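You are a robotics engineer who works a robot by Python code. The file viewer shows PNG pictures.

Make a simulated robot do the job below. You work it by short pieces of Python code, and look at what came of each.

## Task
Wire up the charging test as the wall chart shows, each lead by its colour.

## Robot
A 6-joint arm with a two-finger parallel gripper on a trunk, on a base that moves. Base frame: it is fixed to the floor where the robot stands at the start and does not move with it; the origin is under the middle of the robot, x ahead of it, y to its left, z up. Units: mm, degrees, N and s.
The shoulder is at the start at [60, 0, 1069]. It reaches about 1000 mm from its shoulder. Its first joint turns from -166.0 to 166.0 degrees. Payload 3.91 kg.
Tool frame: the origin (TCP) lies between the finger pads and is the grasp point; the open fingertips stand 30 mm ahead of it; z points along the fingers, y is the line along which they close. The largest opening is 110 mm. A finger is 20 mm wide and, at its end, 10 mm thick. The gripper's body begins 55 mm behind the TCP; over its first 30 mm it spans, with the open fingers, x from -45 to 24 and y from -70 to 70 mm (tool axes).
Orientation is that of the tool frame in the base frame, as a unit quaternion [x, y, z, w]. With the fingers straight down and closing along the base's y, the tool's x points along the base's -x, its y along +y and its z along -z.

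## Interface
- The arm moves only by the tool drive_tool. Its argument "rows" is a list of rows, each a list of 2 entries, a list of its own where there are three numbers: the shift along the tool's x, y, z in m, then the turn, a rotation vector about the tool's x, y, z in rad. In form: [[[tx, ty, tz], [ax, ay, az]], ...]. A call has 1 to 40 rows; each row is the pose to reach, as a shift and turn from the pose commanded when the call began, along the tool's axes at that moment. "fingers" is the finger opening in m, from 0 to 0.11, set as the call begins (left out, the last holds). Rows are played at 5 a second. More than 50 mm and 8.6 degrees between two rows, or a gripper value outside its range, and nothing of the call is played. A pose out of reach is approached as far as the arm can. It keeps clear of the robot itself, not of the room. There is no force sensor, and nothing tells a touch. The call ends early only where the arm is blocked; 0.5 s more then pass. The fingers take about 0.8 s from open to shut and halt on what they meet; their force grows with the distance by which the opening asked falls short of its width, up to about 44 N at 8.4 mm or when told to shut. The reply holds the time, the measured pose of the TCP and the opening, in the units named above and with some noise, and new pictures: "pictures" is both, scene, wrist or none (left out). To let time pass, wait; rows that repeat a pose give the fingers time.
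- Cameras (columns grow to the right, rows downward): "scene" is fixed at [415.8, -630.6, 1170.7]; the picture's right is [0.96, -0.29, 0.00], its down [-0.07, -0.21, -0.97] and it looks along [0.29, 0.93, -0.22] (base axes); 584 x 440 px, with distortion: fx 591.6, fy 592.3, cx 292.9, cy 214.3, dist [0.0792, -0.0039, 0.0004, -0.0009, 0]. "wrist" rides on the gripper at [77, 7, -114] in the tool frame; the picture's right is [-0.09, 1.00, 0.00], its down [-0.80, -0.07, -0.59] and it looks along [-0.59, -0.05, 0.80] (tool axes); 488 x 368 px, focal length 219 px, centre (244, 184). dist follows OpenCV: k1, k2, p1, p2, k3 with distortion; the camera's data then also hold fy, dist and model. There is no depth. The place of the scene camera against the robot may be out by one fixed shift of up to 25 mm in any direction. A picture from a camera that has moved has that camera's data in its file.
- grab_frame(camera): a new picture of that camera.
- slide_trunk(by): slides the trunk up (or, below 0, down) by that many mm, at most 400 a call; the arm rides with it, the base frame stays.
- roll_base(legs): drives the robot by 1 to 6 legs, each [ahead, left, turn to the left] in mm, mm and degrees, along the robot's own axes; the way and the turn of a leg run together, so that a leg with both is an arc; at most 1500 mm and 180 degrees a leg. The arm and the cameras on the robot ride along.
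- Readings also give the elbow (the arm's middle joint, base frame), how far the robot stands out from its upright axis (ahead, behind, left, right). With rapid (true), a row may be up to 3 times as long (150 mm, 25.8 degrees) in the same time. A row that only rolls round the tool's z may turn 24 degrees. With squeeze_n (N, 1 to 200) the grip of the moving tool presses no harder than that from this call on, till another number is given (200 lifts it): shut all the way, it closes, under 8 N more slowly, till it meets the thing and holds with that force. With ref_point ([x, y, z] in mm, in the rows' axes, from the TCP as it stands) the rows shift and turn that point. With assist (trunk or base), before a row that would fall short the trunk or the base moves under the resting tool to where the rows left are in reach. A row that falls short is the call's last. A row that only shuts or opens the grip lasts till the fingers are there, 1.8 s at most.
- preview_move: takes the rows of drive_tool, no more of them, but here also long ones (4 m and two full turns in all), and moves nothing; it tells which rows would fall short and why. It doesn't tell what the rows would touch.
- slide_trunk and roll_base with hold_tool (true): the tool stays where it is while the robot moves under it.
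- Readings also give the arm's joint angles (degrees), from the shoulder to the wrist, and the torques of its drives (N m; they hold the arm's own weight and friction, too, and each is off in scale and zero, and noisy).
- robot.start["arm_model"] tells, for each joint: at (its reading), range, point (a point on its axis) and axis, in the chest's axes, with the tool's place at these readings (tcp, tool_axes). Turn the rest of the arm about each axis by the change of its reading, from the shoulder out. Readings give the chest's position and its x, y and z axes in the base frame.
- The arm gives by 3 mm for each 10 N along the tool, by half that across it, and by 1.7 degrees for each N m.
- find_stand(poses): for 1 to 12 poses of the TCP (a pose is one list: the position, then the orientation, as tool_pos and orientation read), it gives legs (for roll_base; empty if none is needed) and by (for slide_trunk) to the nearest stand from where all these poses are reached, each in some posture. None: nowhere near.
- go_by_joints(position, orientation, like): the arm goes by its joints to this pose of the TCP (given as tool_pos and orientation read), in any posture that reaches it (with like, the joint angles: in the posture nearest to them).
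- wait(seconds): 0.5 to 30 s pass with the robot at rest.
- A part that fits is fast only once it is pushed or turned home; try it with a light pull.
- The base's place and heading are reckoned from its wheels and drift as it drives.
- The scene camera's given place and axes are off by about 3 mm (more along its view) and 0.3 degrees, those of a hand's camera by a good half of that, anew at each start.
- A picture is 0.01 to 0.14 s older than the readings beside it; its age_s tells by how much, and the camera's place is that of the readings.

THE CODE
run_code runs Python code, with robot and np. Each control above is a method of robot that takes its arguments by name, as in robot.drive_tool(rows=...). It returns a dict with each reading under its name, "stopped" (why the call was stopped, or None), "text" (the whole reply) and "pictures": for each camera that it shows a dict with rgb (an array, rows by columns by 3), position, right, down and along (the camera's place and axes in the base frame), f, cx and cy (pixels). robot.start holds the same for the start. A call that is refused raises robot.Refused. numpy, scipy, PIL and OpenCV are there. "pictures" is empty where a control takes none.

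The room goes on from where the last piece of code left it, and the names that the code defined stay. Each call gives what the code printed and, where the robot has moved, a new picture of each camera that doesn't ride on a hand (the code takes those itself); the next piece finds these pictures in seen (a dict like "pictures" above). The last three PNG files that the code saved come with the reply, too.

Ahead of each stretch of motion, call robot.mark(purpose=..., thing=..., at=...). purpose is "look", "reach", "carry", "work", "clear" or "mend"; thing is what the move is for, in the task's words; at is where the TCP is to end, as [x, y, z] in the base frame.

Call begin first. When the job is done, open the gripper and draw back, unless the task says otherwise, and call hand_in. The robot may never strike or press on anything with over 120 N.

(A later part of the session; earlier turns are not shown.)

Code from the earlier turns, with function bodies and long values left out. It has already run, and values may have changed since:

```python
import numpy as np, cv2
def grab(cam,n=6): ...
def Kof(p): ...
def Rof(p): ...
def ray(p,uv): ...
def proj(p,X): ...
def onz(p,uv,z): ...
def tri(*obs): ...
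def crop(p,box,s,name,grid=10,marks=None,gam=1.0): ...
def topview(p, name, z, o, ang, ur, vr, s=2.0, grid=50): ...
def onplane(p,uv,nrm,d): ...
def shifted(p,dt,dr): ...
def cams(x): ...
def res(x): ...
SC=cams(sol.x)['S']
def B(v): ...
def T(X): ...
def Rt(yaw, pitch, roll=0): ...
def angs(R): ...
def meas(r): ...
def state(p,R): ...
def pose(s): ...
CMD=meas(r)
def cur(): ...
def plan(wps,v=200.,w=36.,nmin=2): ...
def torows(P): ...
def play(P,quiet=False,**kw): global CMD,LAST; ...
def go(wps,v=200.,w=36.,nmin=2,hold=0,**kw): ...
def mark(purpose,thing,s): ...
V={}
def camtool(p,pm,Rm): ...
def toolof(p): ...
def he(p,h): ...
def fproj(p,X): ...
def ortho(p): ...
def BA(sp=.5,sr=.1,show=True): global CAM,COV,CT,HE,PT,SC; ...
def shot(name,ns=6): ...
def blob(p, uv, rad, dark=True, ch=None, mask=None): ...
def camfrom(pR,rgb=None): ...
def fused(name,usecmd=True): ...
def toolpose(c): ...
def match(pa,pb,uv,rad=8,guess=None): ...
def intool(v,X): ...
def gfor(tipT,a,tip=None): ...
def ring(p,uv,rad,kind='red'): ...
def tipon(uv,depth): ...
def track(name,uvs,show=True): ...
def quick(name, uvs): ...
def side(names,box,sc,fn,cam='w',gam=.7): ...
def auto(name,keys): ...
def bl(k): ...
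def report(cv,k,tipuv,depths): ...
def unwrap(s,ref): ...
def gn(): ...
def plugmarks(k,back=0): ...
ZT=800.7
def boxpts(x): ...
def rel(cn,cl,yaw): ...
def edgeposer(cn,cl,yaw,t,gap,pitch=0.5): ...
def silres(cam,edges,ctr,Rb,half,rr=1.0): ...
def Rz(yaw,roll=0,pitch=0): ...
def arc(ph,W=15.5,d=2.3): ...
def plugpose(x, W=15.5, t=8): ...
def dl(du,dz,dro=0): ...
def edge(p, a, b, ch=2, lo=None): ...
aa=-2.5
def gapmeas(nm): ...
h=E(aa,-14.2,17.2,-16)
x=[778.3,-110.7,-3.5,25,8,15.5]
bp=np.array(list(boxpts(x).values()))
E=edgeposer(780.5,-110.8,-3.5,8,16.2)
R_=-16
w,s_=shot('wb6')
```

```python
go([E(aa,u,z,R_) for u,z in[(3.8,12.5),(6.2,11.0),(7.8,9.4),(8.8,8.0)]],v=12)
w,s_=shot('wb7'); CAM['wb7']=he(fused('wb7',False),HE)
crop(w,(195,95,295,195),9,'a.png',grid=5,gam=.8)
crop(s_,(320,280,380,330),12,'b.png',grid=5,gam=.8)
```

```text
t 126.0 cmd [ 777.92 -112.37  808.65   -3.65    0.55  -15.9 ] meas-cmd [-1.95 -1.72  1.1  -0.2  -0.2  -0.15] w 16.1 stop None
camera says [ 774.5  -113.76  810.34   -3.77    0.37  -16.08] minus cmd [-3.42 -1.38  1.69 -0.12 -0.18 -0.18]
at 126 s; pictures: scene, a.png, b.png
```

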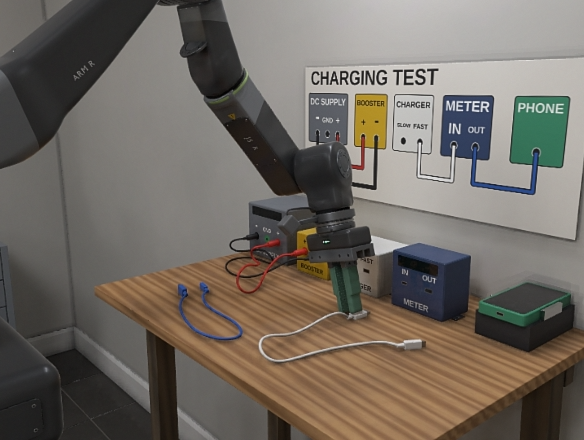

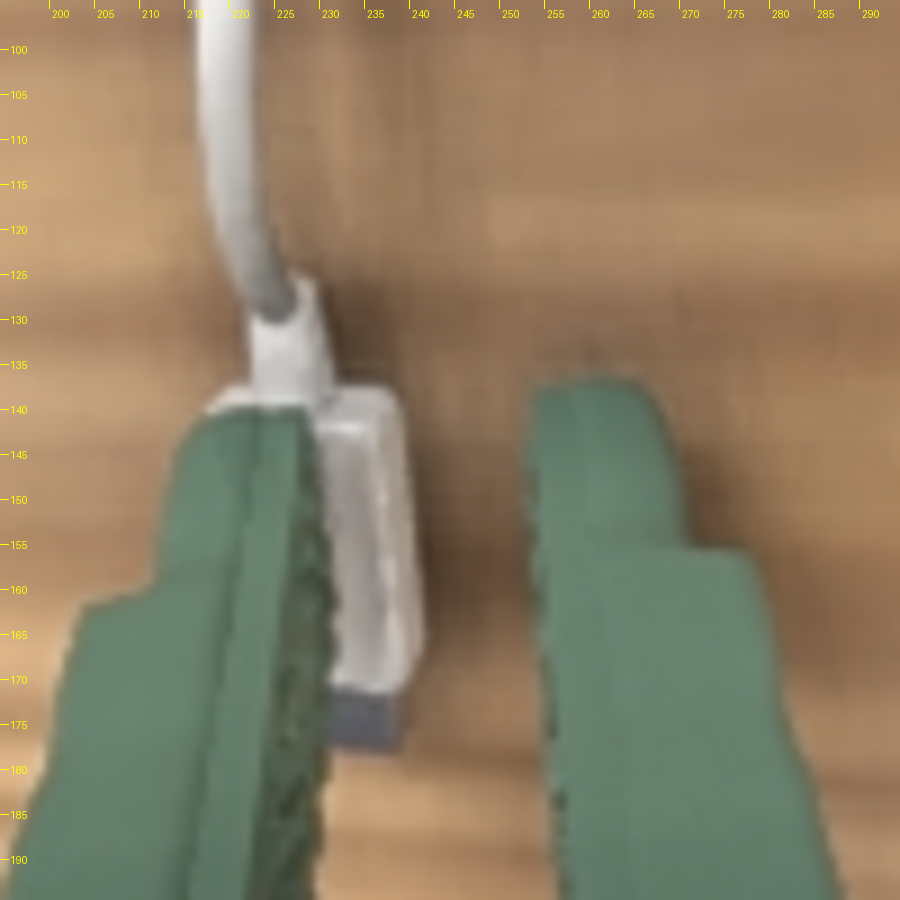

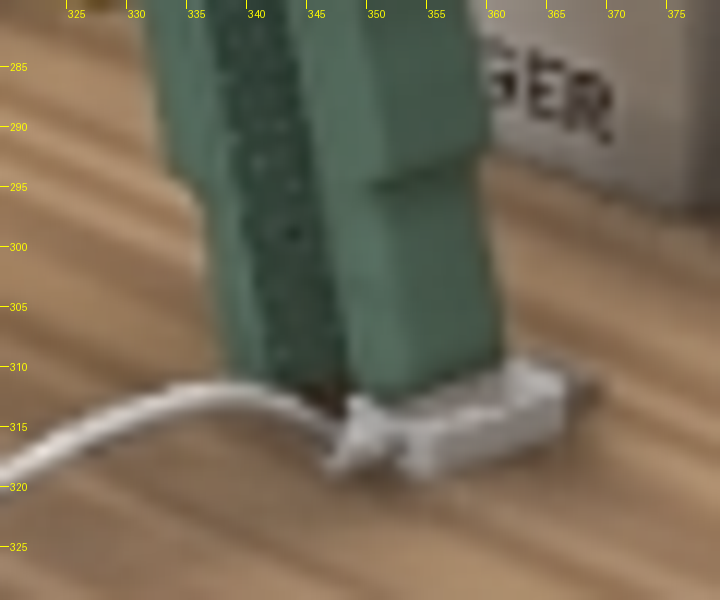

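```python
mark('work','white USB-A plug',E(aa,20,9.2,R_))
go([E(aa,u,z,R_) for u,z in[(9.2,9.2),(12,9.3),(16,9.2)]],v=10)
w,s_=shot('wb8'); CAM['wb8']=he(fused('wb8',False),HE)
crop(w,(195,95,295,195),9,'a.png',grid=5,gam=.8)
crop(s_,(320,280,380,330),12,'b.png',grid=5,gam=.8)
```

```text
t 127.4 cmd [ 777.48 -119.56  809.85   -3.65    0.55  -15.9 ] meas-cmd [-1.48 -4.52  1.09 -0.22 -0.07 -0.06] w 16.1 stop None
camera says [ 775.21 -122.3   811.32   -3.75    0.49  -15.99] minus cmd [-2.27 -2.74  1.47 -0.1  -0.06 -0.09]
at 127 s; pictures: scene, a.png, b.png
```

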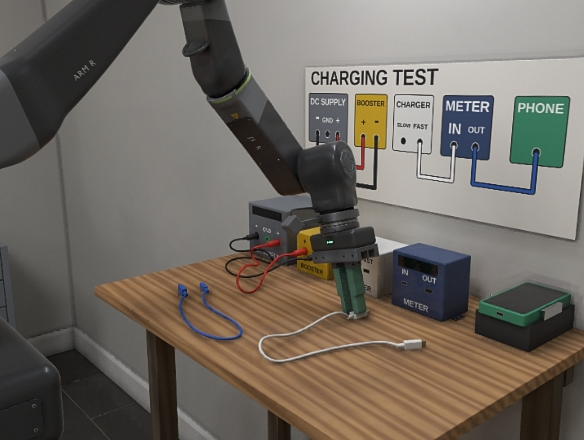

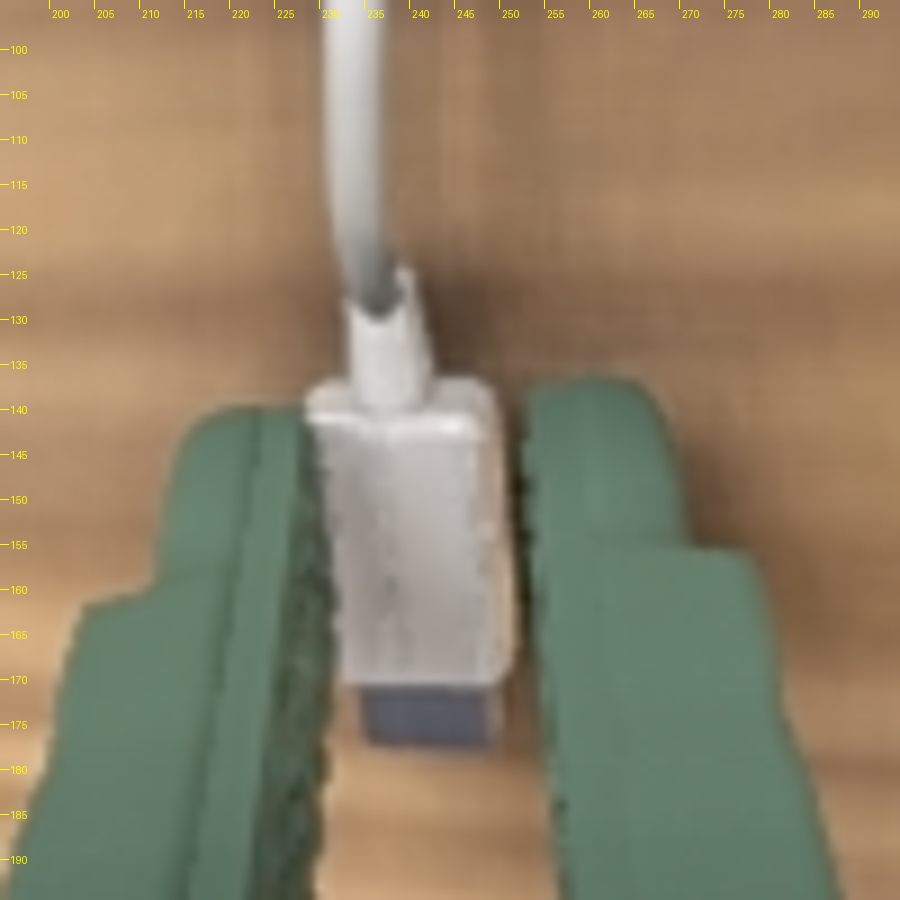

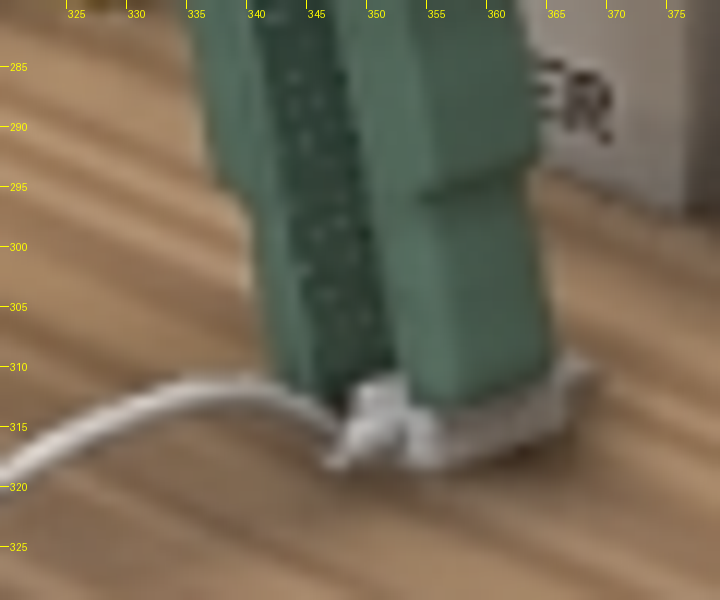

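```python
go([E(aa,16.3,8.4,R_),E(aa,18.7,8.2,R_)],v=8)
w,s_=shot('wb9'); CAM['wb9']=he(fused('wb9',False),HE)
crop(w,(195,95,295,195),9,'a.png',grid=5,gam=.8)
crop(s_,(320,280,380,330),12,'b.png',grid=5,gam=.8)
```

```text
t 128.2 cmd [ 777.32 -122.26  808.85   -3.65    0.55  -15.9 ] meas-cmd [-1.77 -2.39  0.39 -0.11 -0.08 -0.06] w 16.1 stop None
camera says [ 777.71 -124.09  810.74   -3.82    0.49  -16.01] minus cmd [ 0.39 -1.83  1.89 -0.17 -0.06 -0.11]
at 128 s; pictures: scene, a.png, b.png
```

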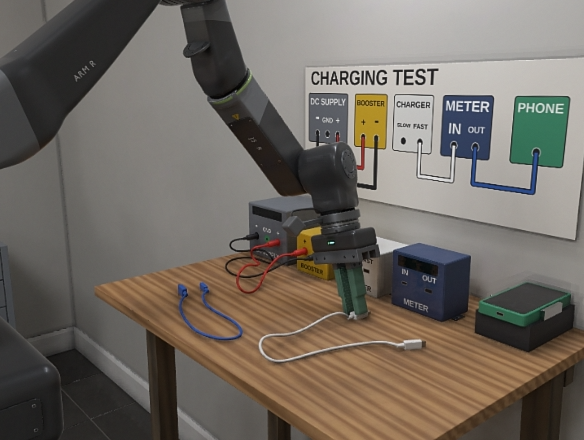

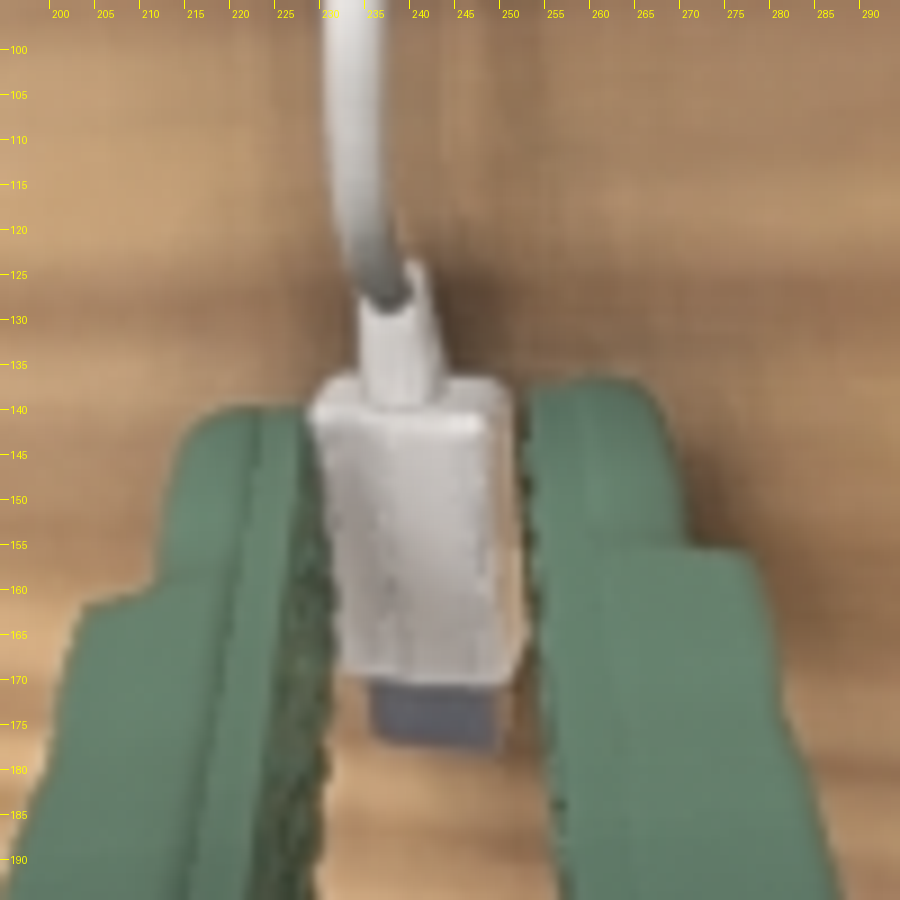

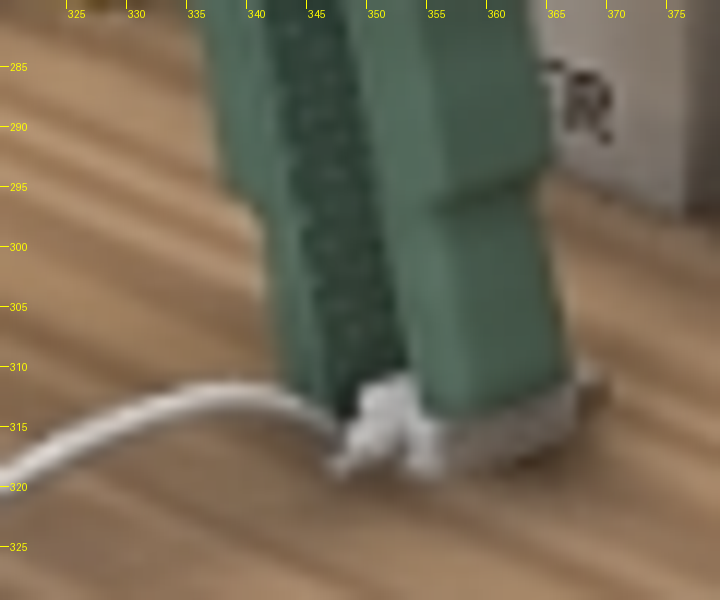

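```python
for nm,pts in(('wb8',[(228.6,141),(247.6,142.3),(232.5,170),(249.0,170.5),(250,139.5),(252,165)]),('wb9',[(229.0,141),(248.5,142.3),(232.5,169.5),(250.3,170.5),(251.2,139.5),(253,165)])):
    c=CAM[nm]; print(nm,state(*toolpose(c))-state(*V[nm]['cmd']))
    for u,z in zip(pts,(7.7,7.7,7.7,7.7,.7,.7)):
        X=onz(c,u,ZT+z+.4); print(u,T(X),intool(nm,X))
side(['wb8','wb9'],(218,128,262,182),14,'a.png',gam=1.2)
print(gapmeas('wb9'))
```

```text
wb8 [-1.88 -3.63  1.28 -0.16 -0.07 -0.08]
(228.6, 141) [ 767.17 -132.78  808.8 ] [ 7.83 -9.1  31.96]
(247.6, 142.3) [ 768.43 -118.5   808.8 ] [ 7.48  4.68 28.02]
(232.5, 170) [ 792.4  -134.62  808.8 ] [-17.47  -9.25  32.22]
(249.0, 170.5) [ 792.47 -120.9   808.8 ] [-16.66   3.91  28.44]
(250, 139.5) [ 769.65 -118.72  801.8 ] [ 6.31  6.47 34.8 ]
(252, 165) [ 791.8  -120.16  801.8 ] [-15.89   6.51  34.98]
wb9 [-0.69 -2.11  1.14 -0.14 -0.07 -0.08]
(229.0, 141) [ 767.64 -133.14  808.8 ] [ 8.41 -8.66 30.65]
(248.5, 142.3) [ 768.9  -118.63  808.8 ] [ 8.09  5.34 26.64]
(232.5, 169.5) [ 792.19 -135.17  808.8 ] [-16.21  -9.05  30.97]
(250.3, 170.5) [ 792.69 -120.61  808.8 ] [-15.78   4.95  26.95]
(251.2, 139.5) [ 770.13 -118.62  801.8 ] [ 6.91  7.36 33.35]
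(253, 165) [ 792.08 -120.12  801.8 ] [-15.08   7.31  33.55]
[array([-17.95,  -7.56,   8.12,  18.73]), array([-18.04,  -7.24,   8.31,  18.81]), array([-17.99,  -6.9 ,   8.1 ,  18.67])]
at 128 s; pictures: a.png
```

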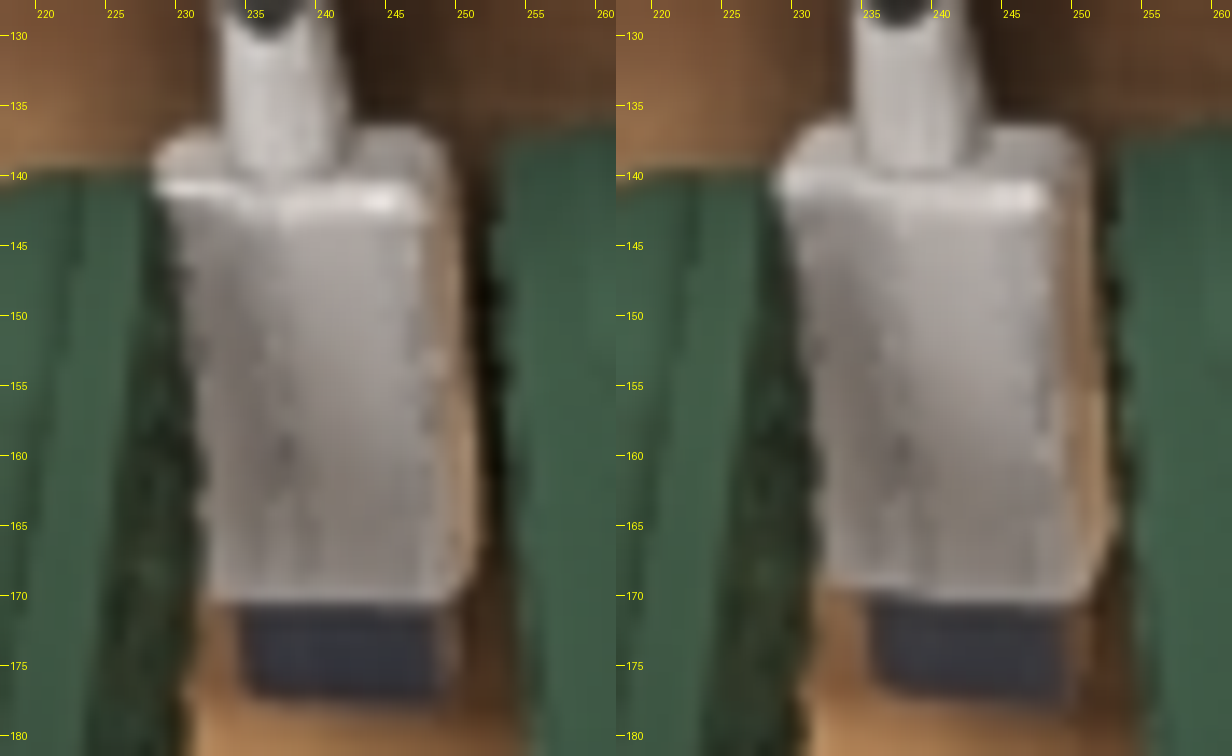

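```python
go([E(aa,19.3,8.6,R_),E(aa,21.3,8.7,R_)],v=8)
w,s_=shot('wb10'); CAM['wb10']=he(fused('wb10',False),HE)
side(['wb9','wb10'],(215,115,265,185),11,'a.png',gam=1.0)
side(['wb9','wb10'],(335,300,375,325),14,'b.png',cam='s')
```

```text
t 129.0 cmd [ 777.16 -124.85  809.35   -3.65    0.55  -15.9 ] meas-cmd [-1.55 -1.13  1.59 -0.22 -0.07 -0.06] w 16.2 stop None
camera says [ 775.99 -127.06  810.86   -3.79    0.48  -15.94] minus cmd [-1.17 -2.21  1.51 -0.14 -0.07 -0.04]
at 129 s; pictures: scene, a.png, b.png
```

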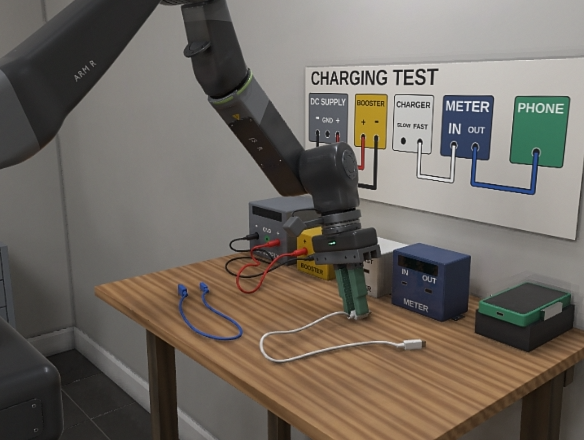

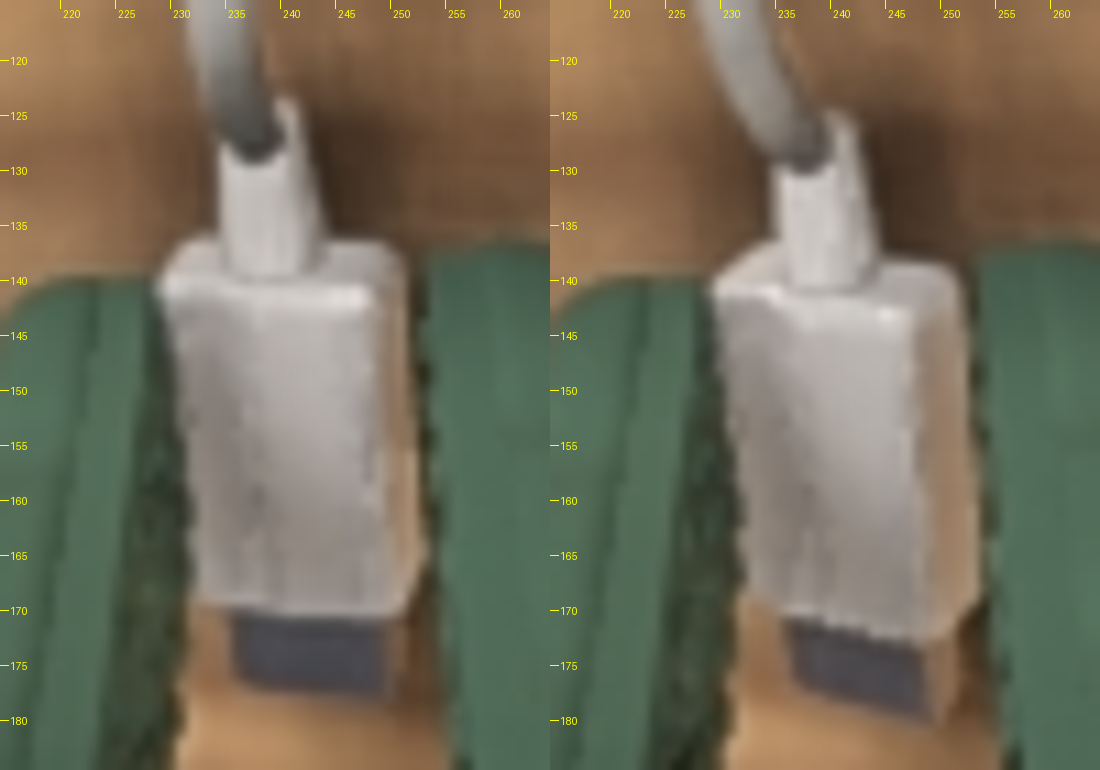

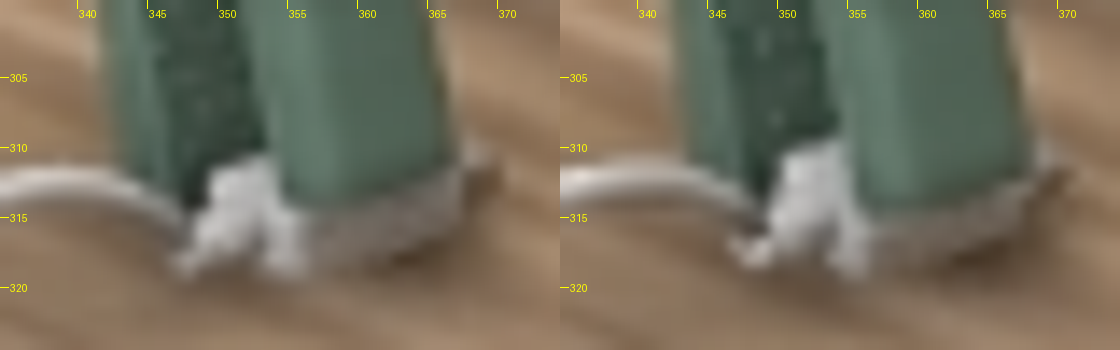

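```python
go([E(aa,18.0,8.4,-16),E(aa,17.8,8.2,-9),E(aa,21.3,8.2,-9)],v=8,w=16)
w,s_=shot('wb11'); CAM['wb11']=he(fused('wb11',False),HE)
side(['wb10','wb11'],(215,115,265,185),11,'a.png',gam=1.0)
side(['wb10','wb11'],(335,300,375,325),14,'b.png',cam='s')
```

```text
t 130.8 cmd [ 777.15 -124.99  809.9    -3.65    0.55   -8.9 ] meas-cmd [-1.63 -2.34  0.87 -0.22 -0.1  -0.49] w 16.2 stop None
camera says [ 776.41 -128.79  811.     -3.85    0.49   -9.42] minus cmd [-0.74 -3.79  1.1  -0.2  -0.06 -0.52]
at 131 s; pictures: scene, a.png, b.png
```

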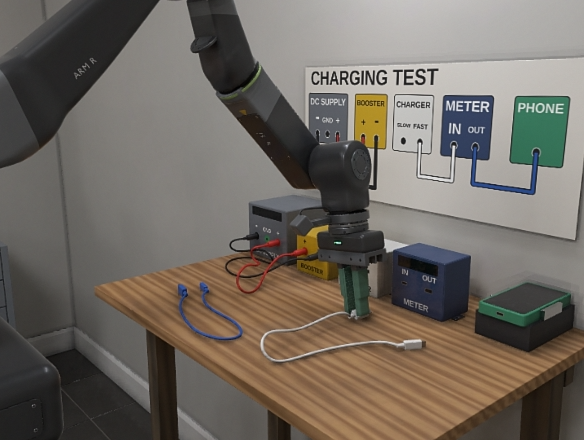

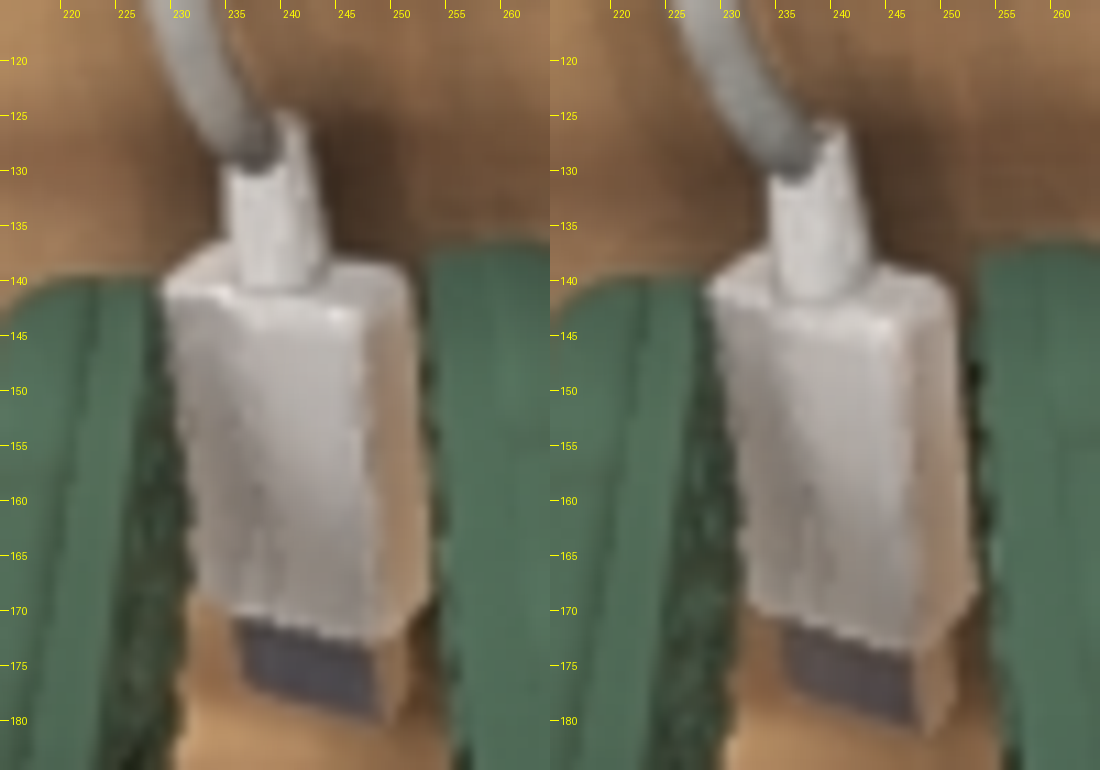

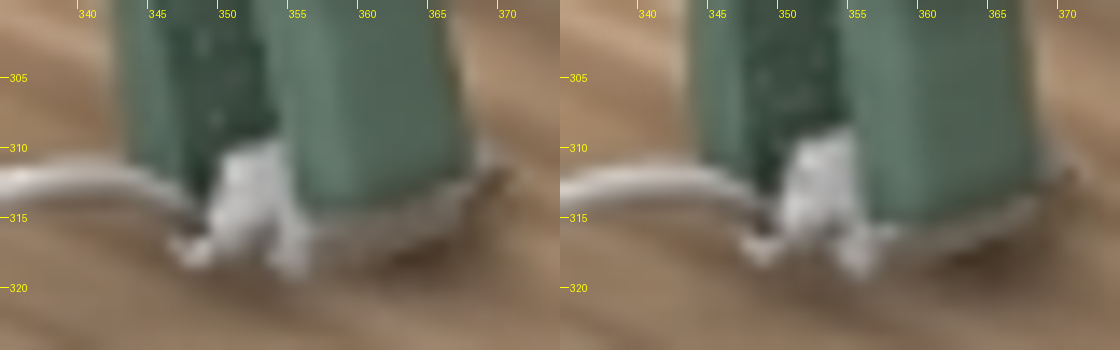

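```python
go([E(aa,20.5,9.2,-9),E(aa,18.3,9.2,-9)],v=8,w=16)
w,s_=shot('wb12'); CAM['wb12']=he(fused('wb12',False),HE)
side(['wb11','wb12'],(215,115,265,185),11,'a.png',gam=1.0)
side(['wb11','wb12'],(335,300,375,325),14,'b.png',cam='s')
```

```text
t 132.0 cmd [ 777.33 -122.    810.9    -3.65    0.55   -8.9 ] meas-cmd [-1.53 -2.94 -1.03 -0.22 -0.1  -0.49] w 16.2 stop None
camera says [ 776.7  -123.57  811.19   -3.78    0.37   -9.32] minus cmd [-0.64 -1.57  0.3  -0.13 -0.18 -0.42]
at 132 s; pictures: scene, a.png, b.png
```

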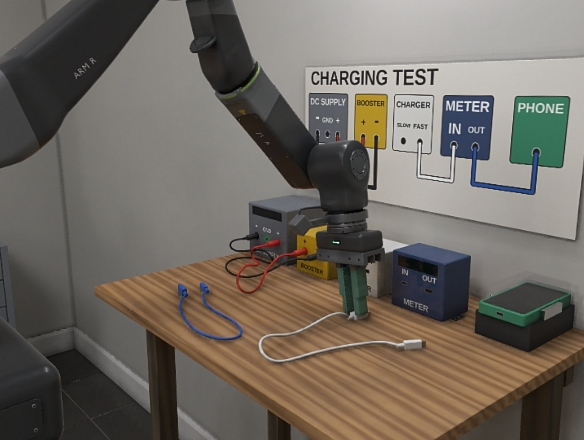

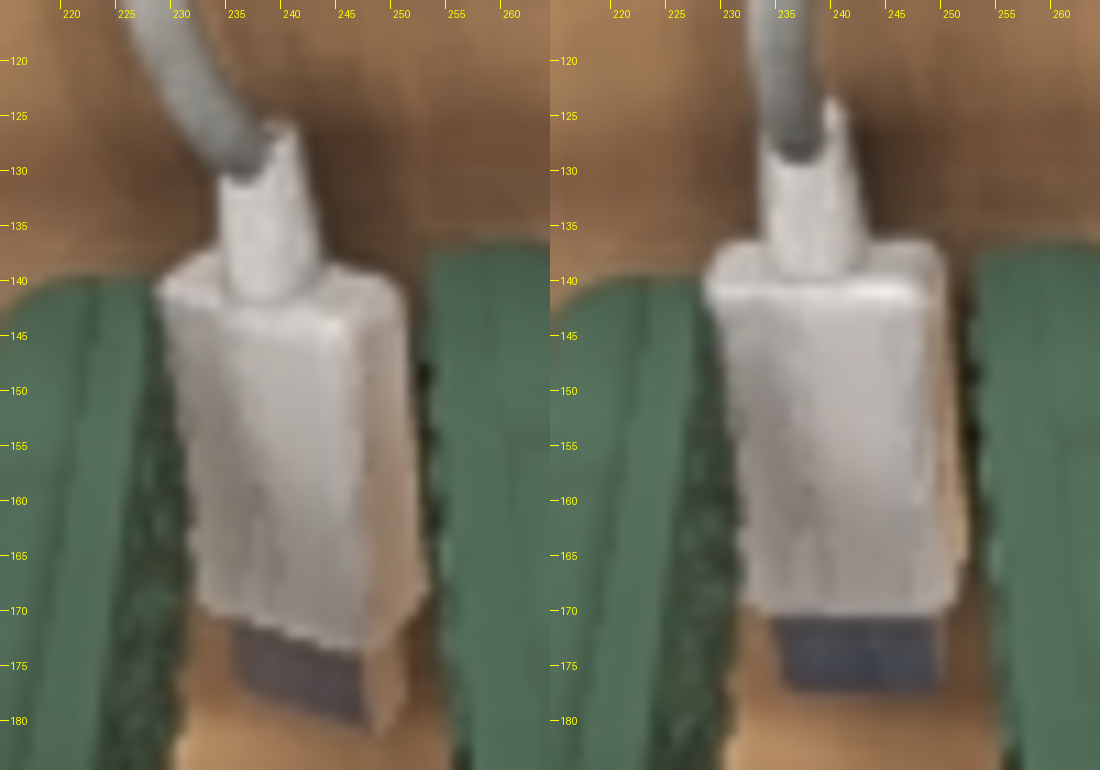

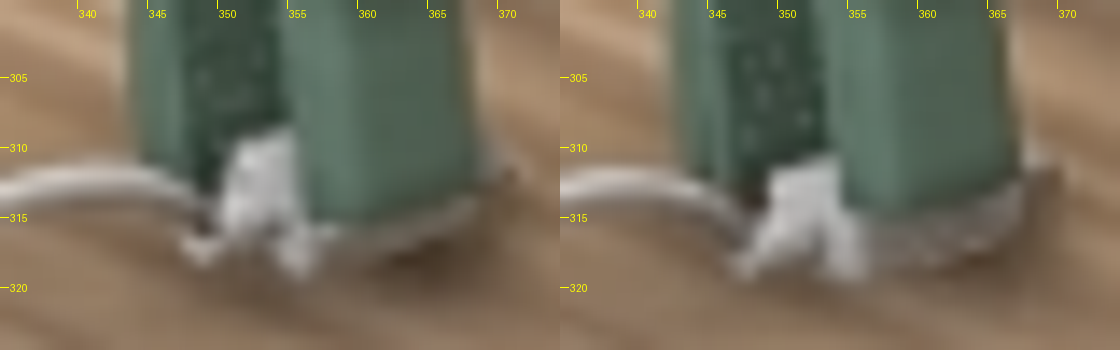

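```python
go([E(aa,18.3,10.1,-13),E(aa,18.5,10.1,-16),E(aa,20.6,10.1,-16)],v=8,w=16)
w,s_=shot('wb13'); CAM['wb13']=he(fused('wb13',False),HE)
side(['wb12','wb13'],(215,115,265,185),11,'a.png',gam=1.0)
side(['wb12','wb13'],(335,300,375,325),14,'b.png',cam='s')
```

```text
t 133.5 cmd [ 777.2  -124.15  810.75   -3.65    0.55  -15.9 ] meas-cmd [-1.05 -2.16  0.43 -0.02  0.09 -0.32] w 16.0 stop None
camera says [ 777.53 -125.36  812.41   -3.59    0.51  -16.19] minus cmd [ 0.33 -1.2   1.66  0.06 -0.04 -0.29]
at 133 s; pictures: scene, a.png, b.png
```

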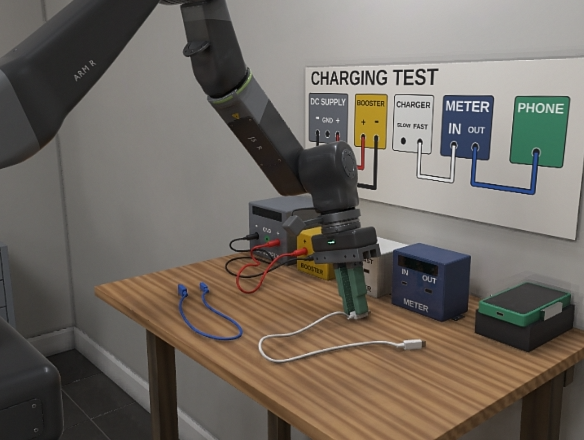

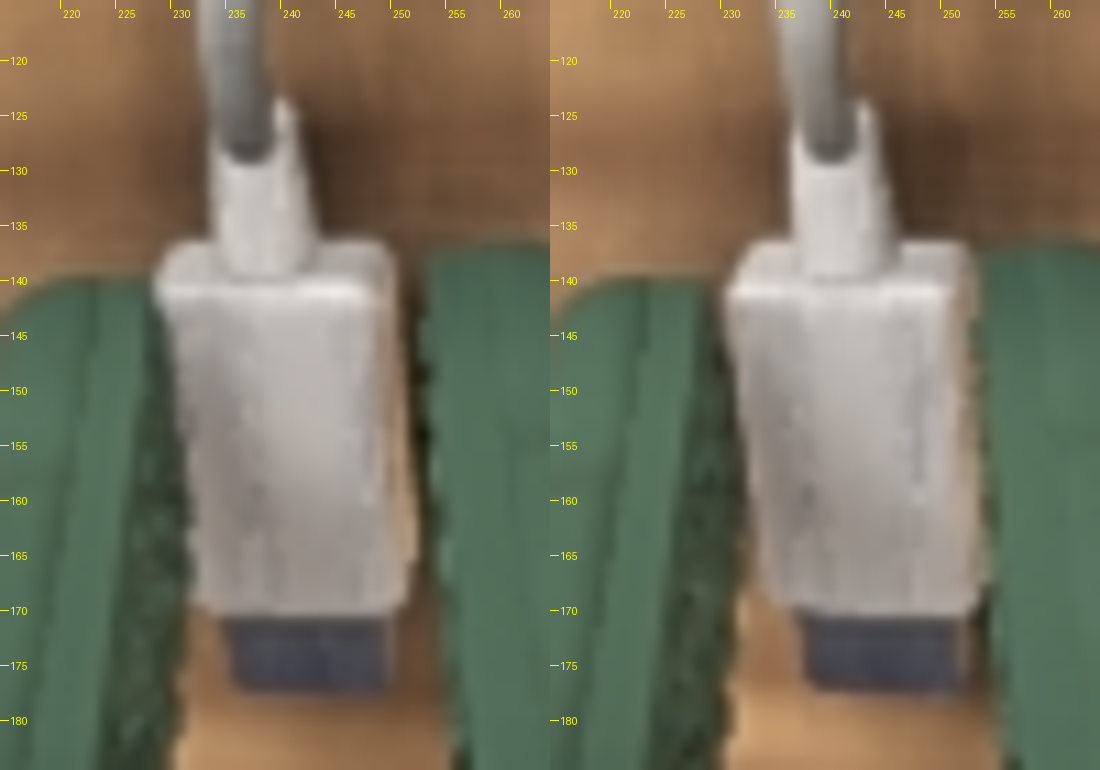

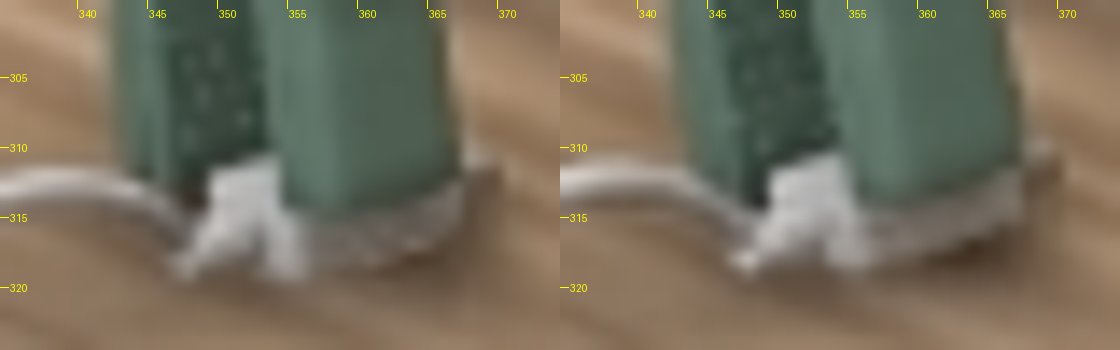

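```python
mark('reach','white USB-A plug',E(aa,21.3,5.6,-6))
go([E(aa,21.2,10.0,-15.5),E(aa,21.5,8.2,-10),E(aa,21.4,5.8,-6)],v=8,w=14)
w,s_=shot('wb14'); CAM['wb14']=he(fused('wb14',False),HE)
side(['wb13','wb14'],(215,115,265,185),11,'a.png',gam=1.0)
side(['wb13','wb14'],(335,300,375,325),14,'b.png',cam='s')
```

```text
t 134.7 cmd [ 777.14 -125.19  807.94   -3.65    0.55   -5.9 ] meas-cmd [-1.24 -2.24  1.92  0.1   0.1  -0.27] w 16.2 stop None
camera says [ 776.8  -127.54  811.21   -3.61    0.55   -6.16] minus cmd [-0.34 -2.35  3.27  0.04  0.   -0.26]
at 135 s; pictures: scene, a.png, b.png
```

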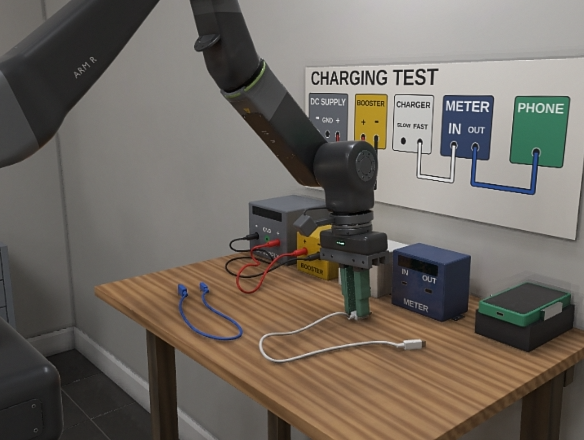

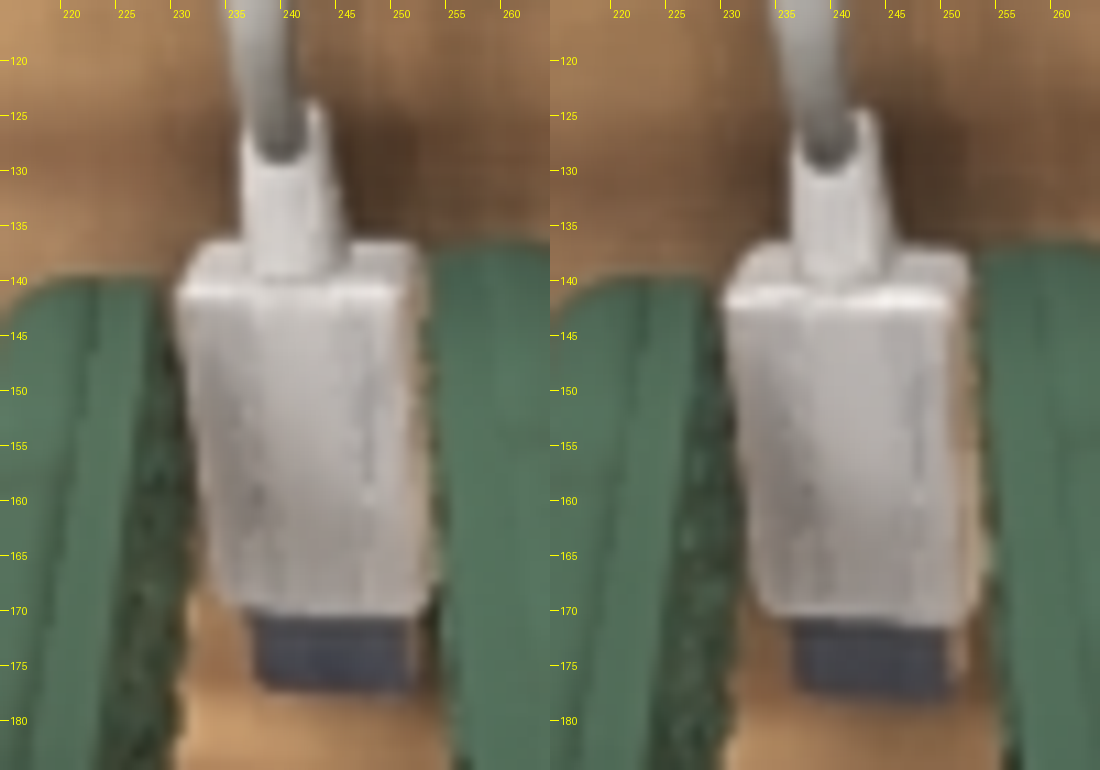

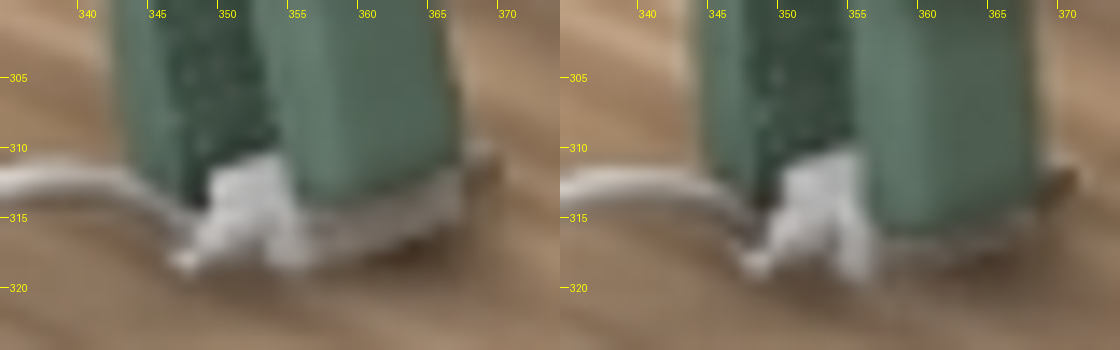

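```python
mark('mend','white USB-A plug',E(aa,14.5,9.5,-16))
go([E(aa,21.0,9.6,-9),E(aa,19,9.9,-13),E(aa,14.5,9.6,-16)],v=10,w=16)
w,s_=shot('wb15'); CAM['wb15']=he(fused('wb15',False),HE)
side(['wb14','wb15'],(205,115,265,185),9,'a.png',gam=1.0)
side(['wb14','wb15'],(335,300,375,325),14,'b.png',cam='s')
```

```text
t 136.5 cmd [ 777.57 -118.06  810.25   -3.65    0.55  -15.9 ] meas-cmd [-1.63 -3.36 -0.38 -0.12 -0.01 -0.3 ] w 16.3 stop None
camera says [ 776.   -120.75  811.97   -3.76    0.54  -16.09] minus cmd [-1.57 -2.68  1.72 -0.11 -0.01 -0.19]
at 137 s; pictures: scene, a.png, b.png
```

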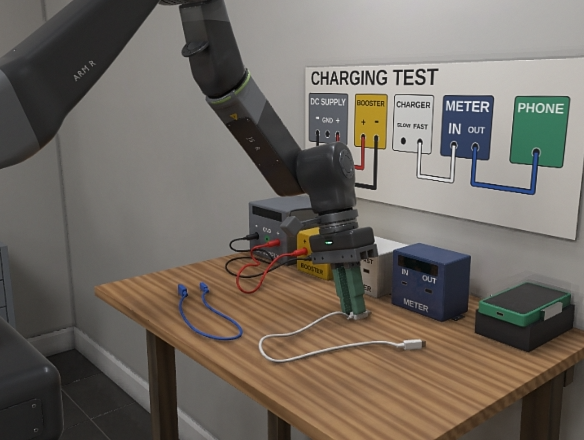

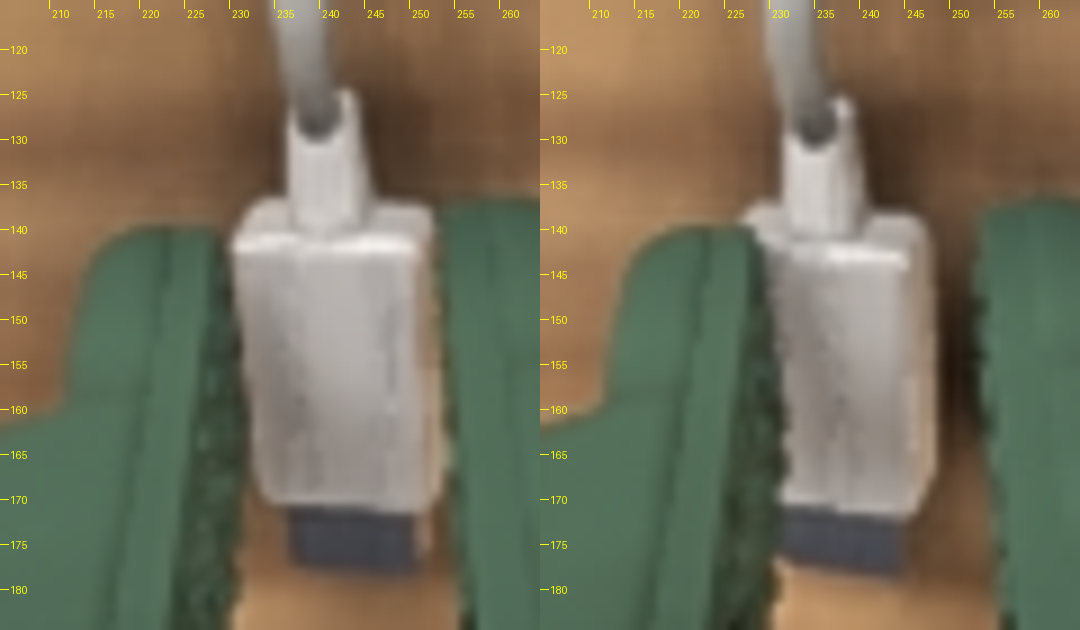

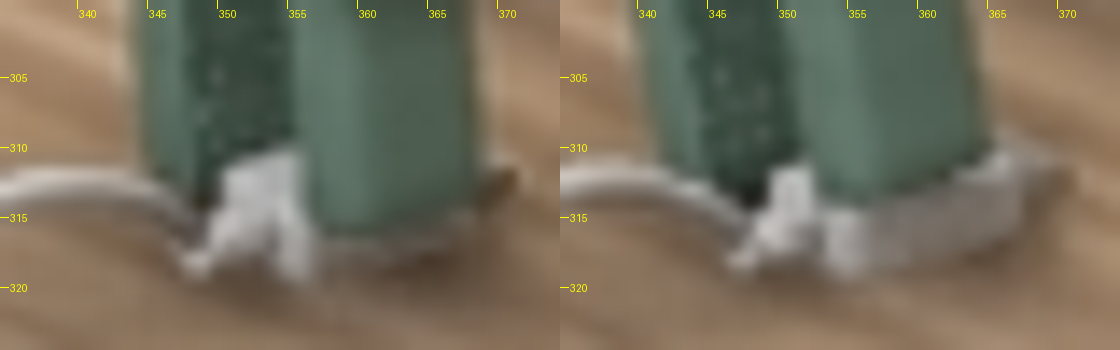

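```python
go([E(aa,12.3,9.5,-16)],v=10,quiet=True)
play([CMD]*4,fingers=17.0)
w,s_=shot('wb16'); CAM['wb16']=he(fused('wb16',False),HE); print(gapmeas('wb16'))
side(['wb15','wb16'],(205,115,265,185),9,'a.png',gam=1.0)
side(['wb15','wb16'],(335,300,375,325),14,'b.png',cam='s')
```

```text
t 138.6 cmd [ 777.71 -115.87  810.15   -3.65    0.55  -15.9 ] meas-cmd [-2.75 -1.96 -0.38  0.02 -0.14 -0.28] w 16.8 stop None
camera says [ 776.   -117.62  810.19   -3.62    0.29  -16.03] minus cmd [-1.71 -1.76  0.04  0.03 -0.26 -0.13]
[array([-18.47,  -7.9 ,   8.62,  19.27]), array([-18.53,  -7.6 ,   8.75,  19.31]), array([-18.57,  -7.18,   8.42,  19.14])]
at 139 s; pictures: scene, a.png, b.png
```

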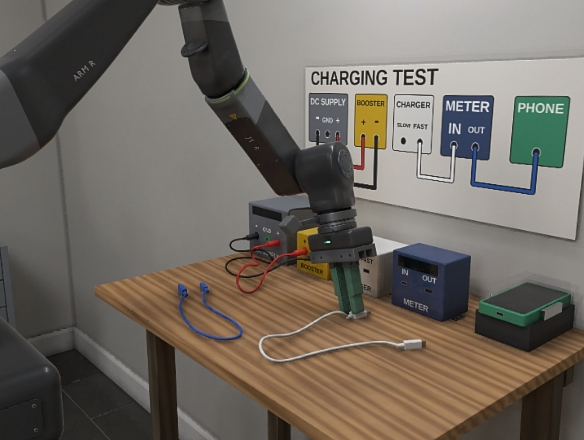

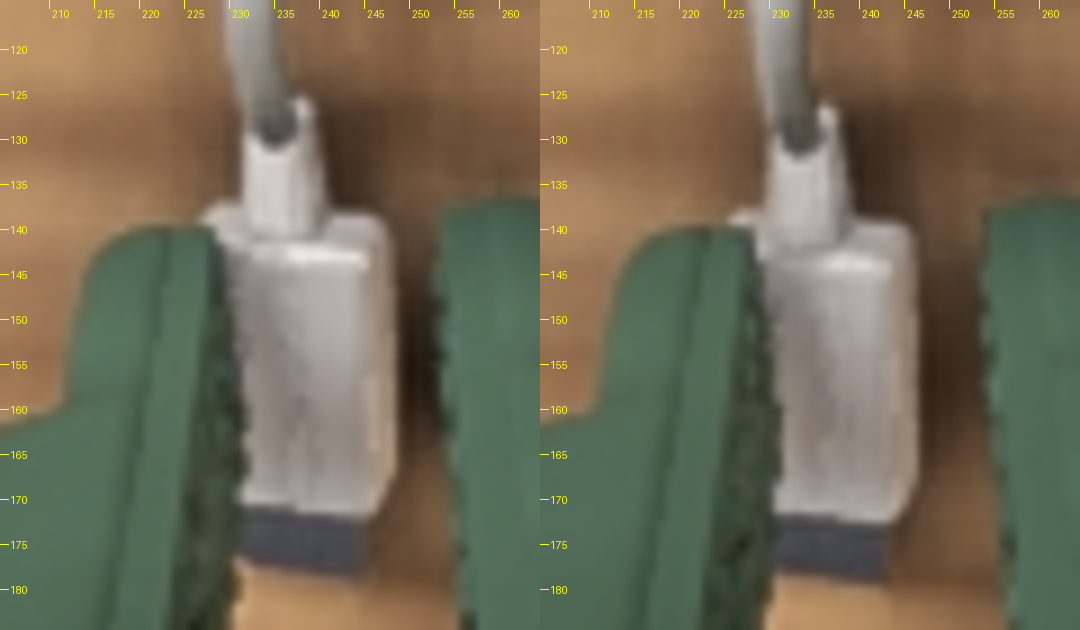

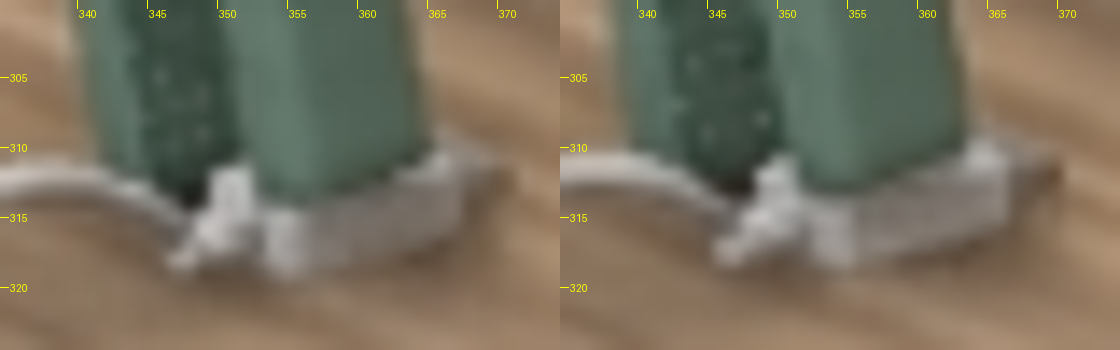

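```python
aa=-1.2
mark('work','white USB-A plug',E(aa,20,9.8,-16))
go([E(-2.2,13.5,9.9,-16),E(aa,19.8,9.8,-16)],v=9)
w,s_=shot('wb17'); CAM['wb17']=he(fused('wb17',False),HE)
side(['wb16','wb17'],(205,115,265,185),9,'a.png',gam=1.0)
side(['wb16','wb17'],(335,300,375,325),14,'b.png',cam='s')
```

```text
t 140.0 cmd [ 778.55 -123.43  810.45   -3.65    0.55  -15.9 ] meas-cmd [-2.01 -3.23 -1.    0.01 -0.12 -0.17] w 16.8 stop None
camera says [ 776.94 -125.65  811.41   -3.64    0.37  -16.04] minus cmd [-1.61 -2.22  0.96  0.01 -0.18 -0.14]
at 140 s; pictures: scene, a.png, b.png
```

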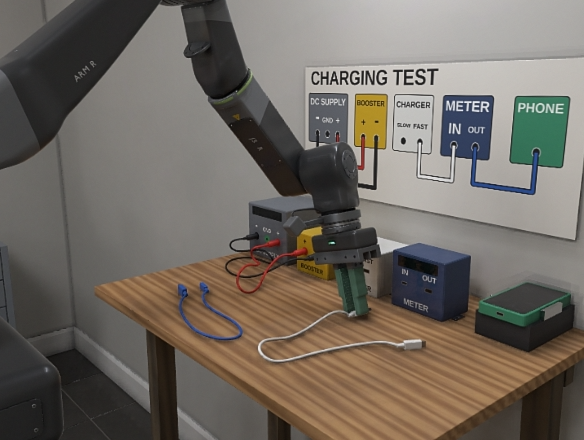

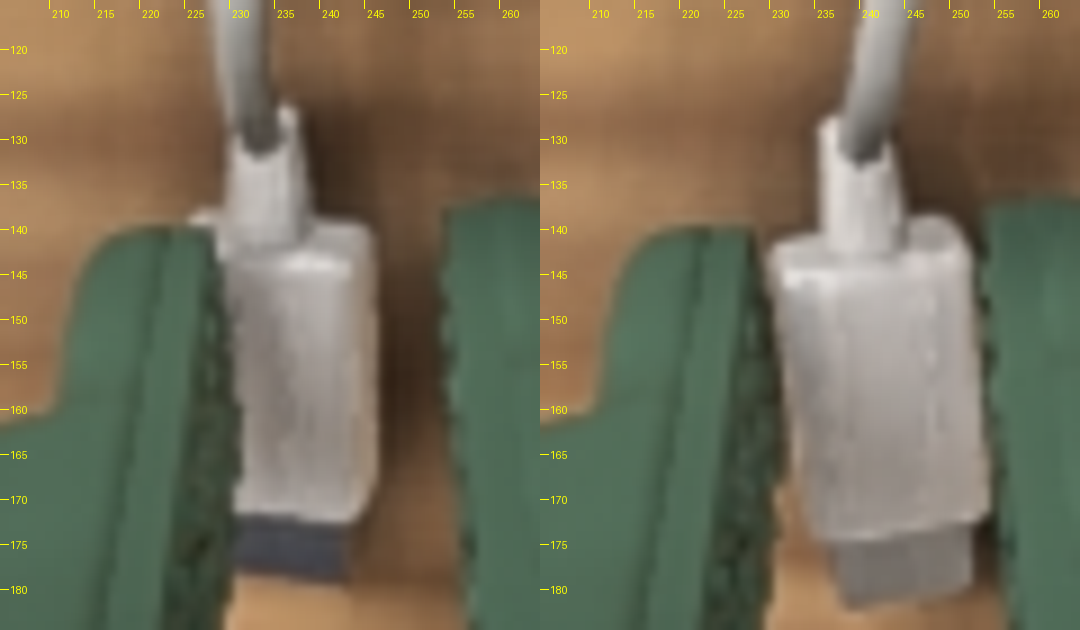

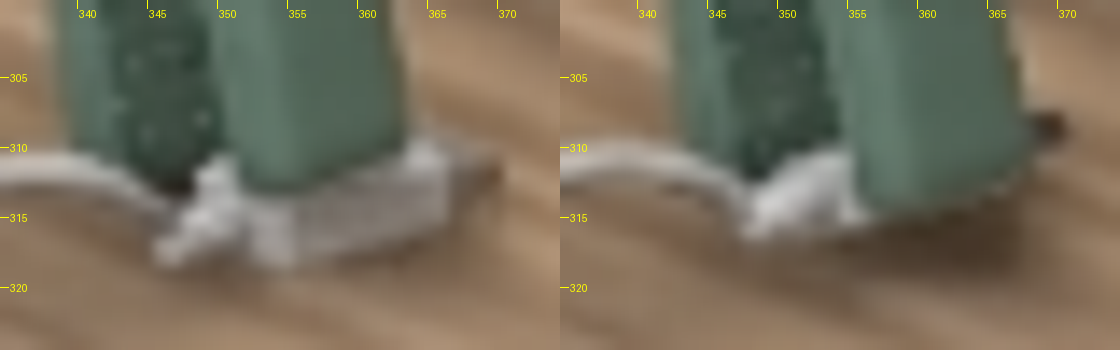

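```python
aa=-0.3
s=E(aa,21.6,3.2,-4); mark('reach','white USB-A plug',s)
go([E(-.8,20.6,7.0,-12),s],v=10,w=16)
w,s_=shot('wb18'); CAM['wb18']=he(fused('wb18',False),HE)
side(['wb17','wb18'],(205,115,265,185),9,'a.png',gam=1.0)
side(['wb17','wb18'],(335,300,375,325),14,'b.png',cam='s')
```

```text
t 141.3 cmd [ 779.32 -125.61  805.63   -3.65    0.55   -3.9 ] meas-cmd [-2.65 -4.03 -0.15 -0.03  0.33 -0.33] w 16.8 stop None
camera says [ 778.57 -128.51  807.28   -3.67    0.65   -4.22] minus cmd [-0.75 -2.9   1.65 -0.02  0.1  -0.32]
at 141 s; pictures: scene, a.png, b.png
```

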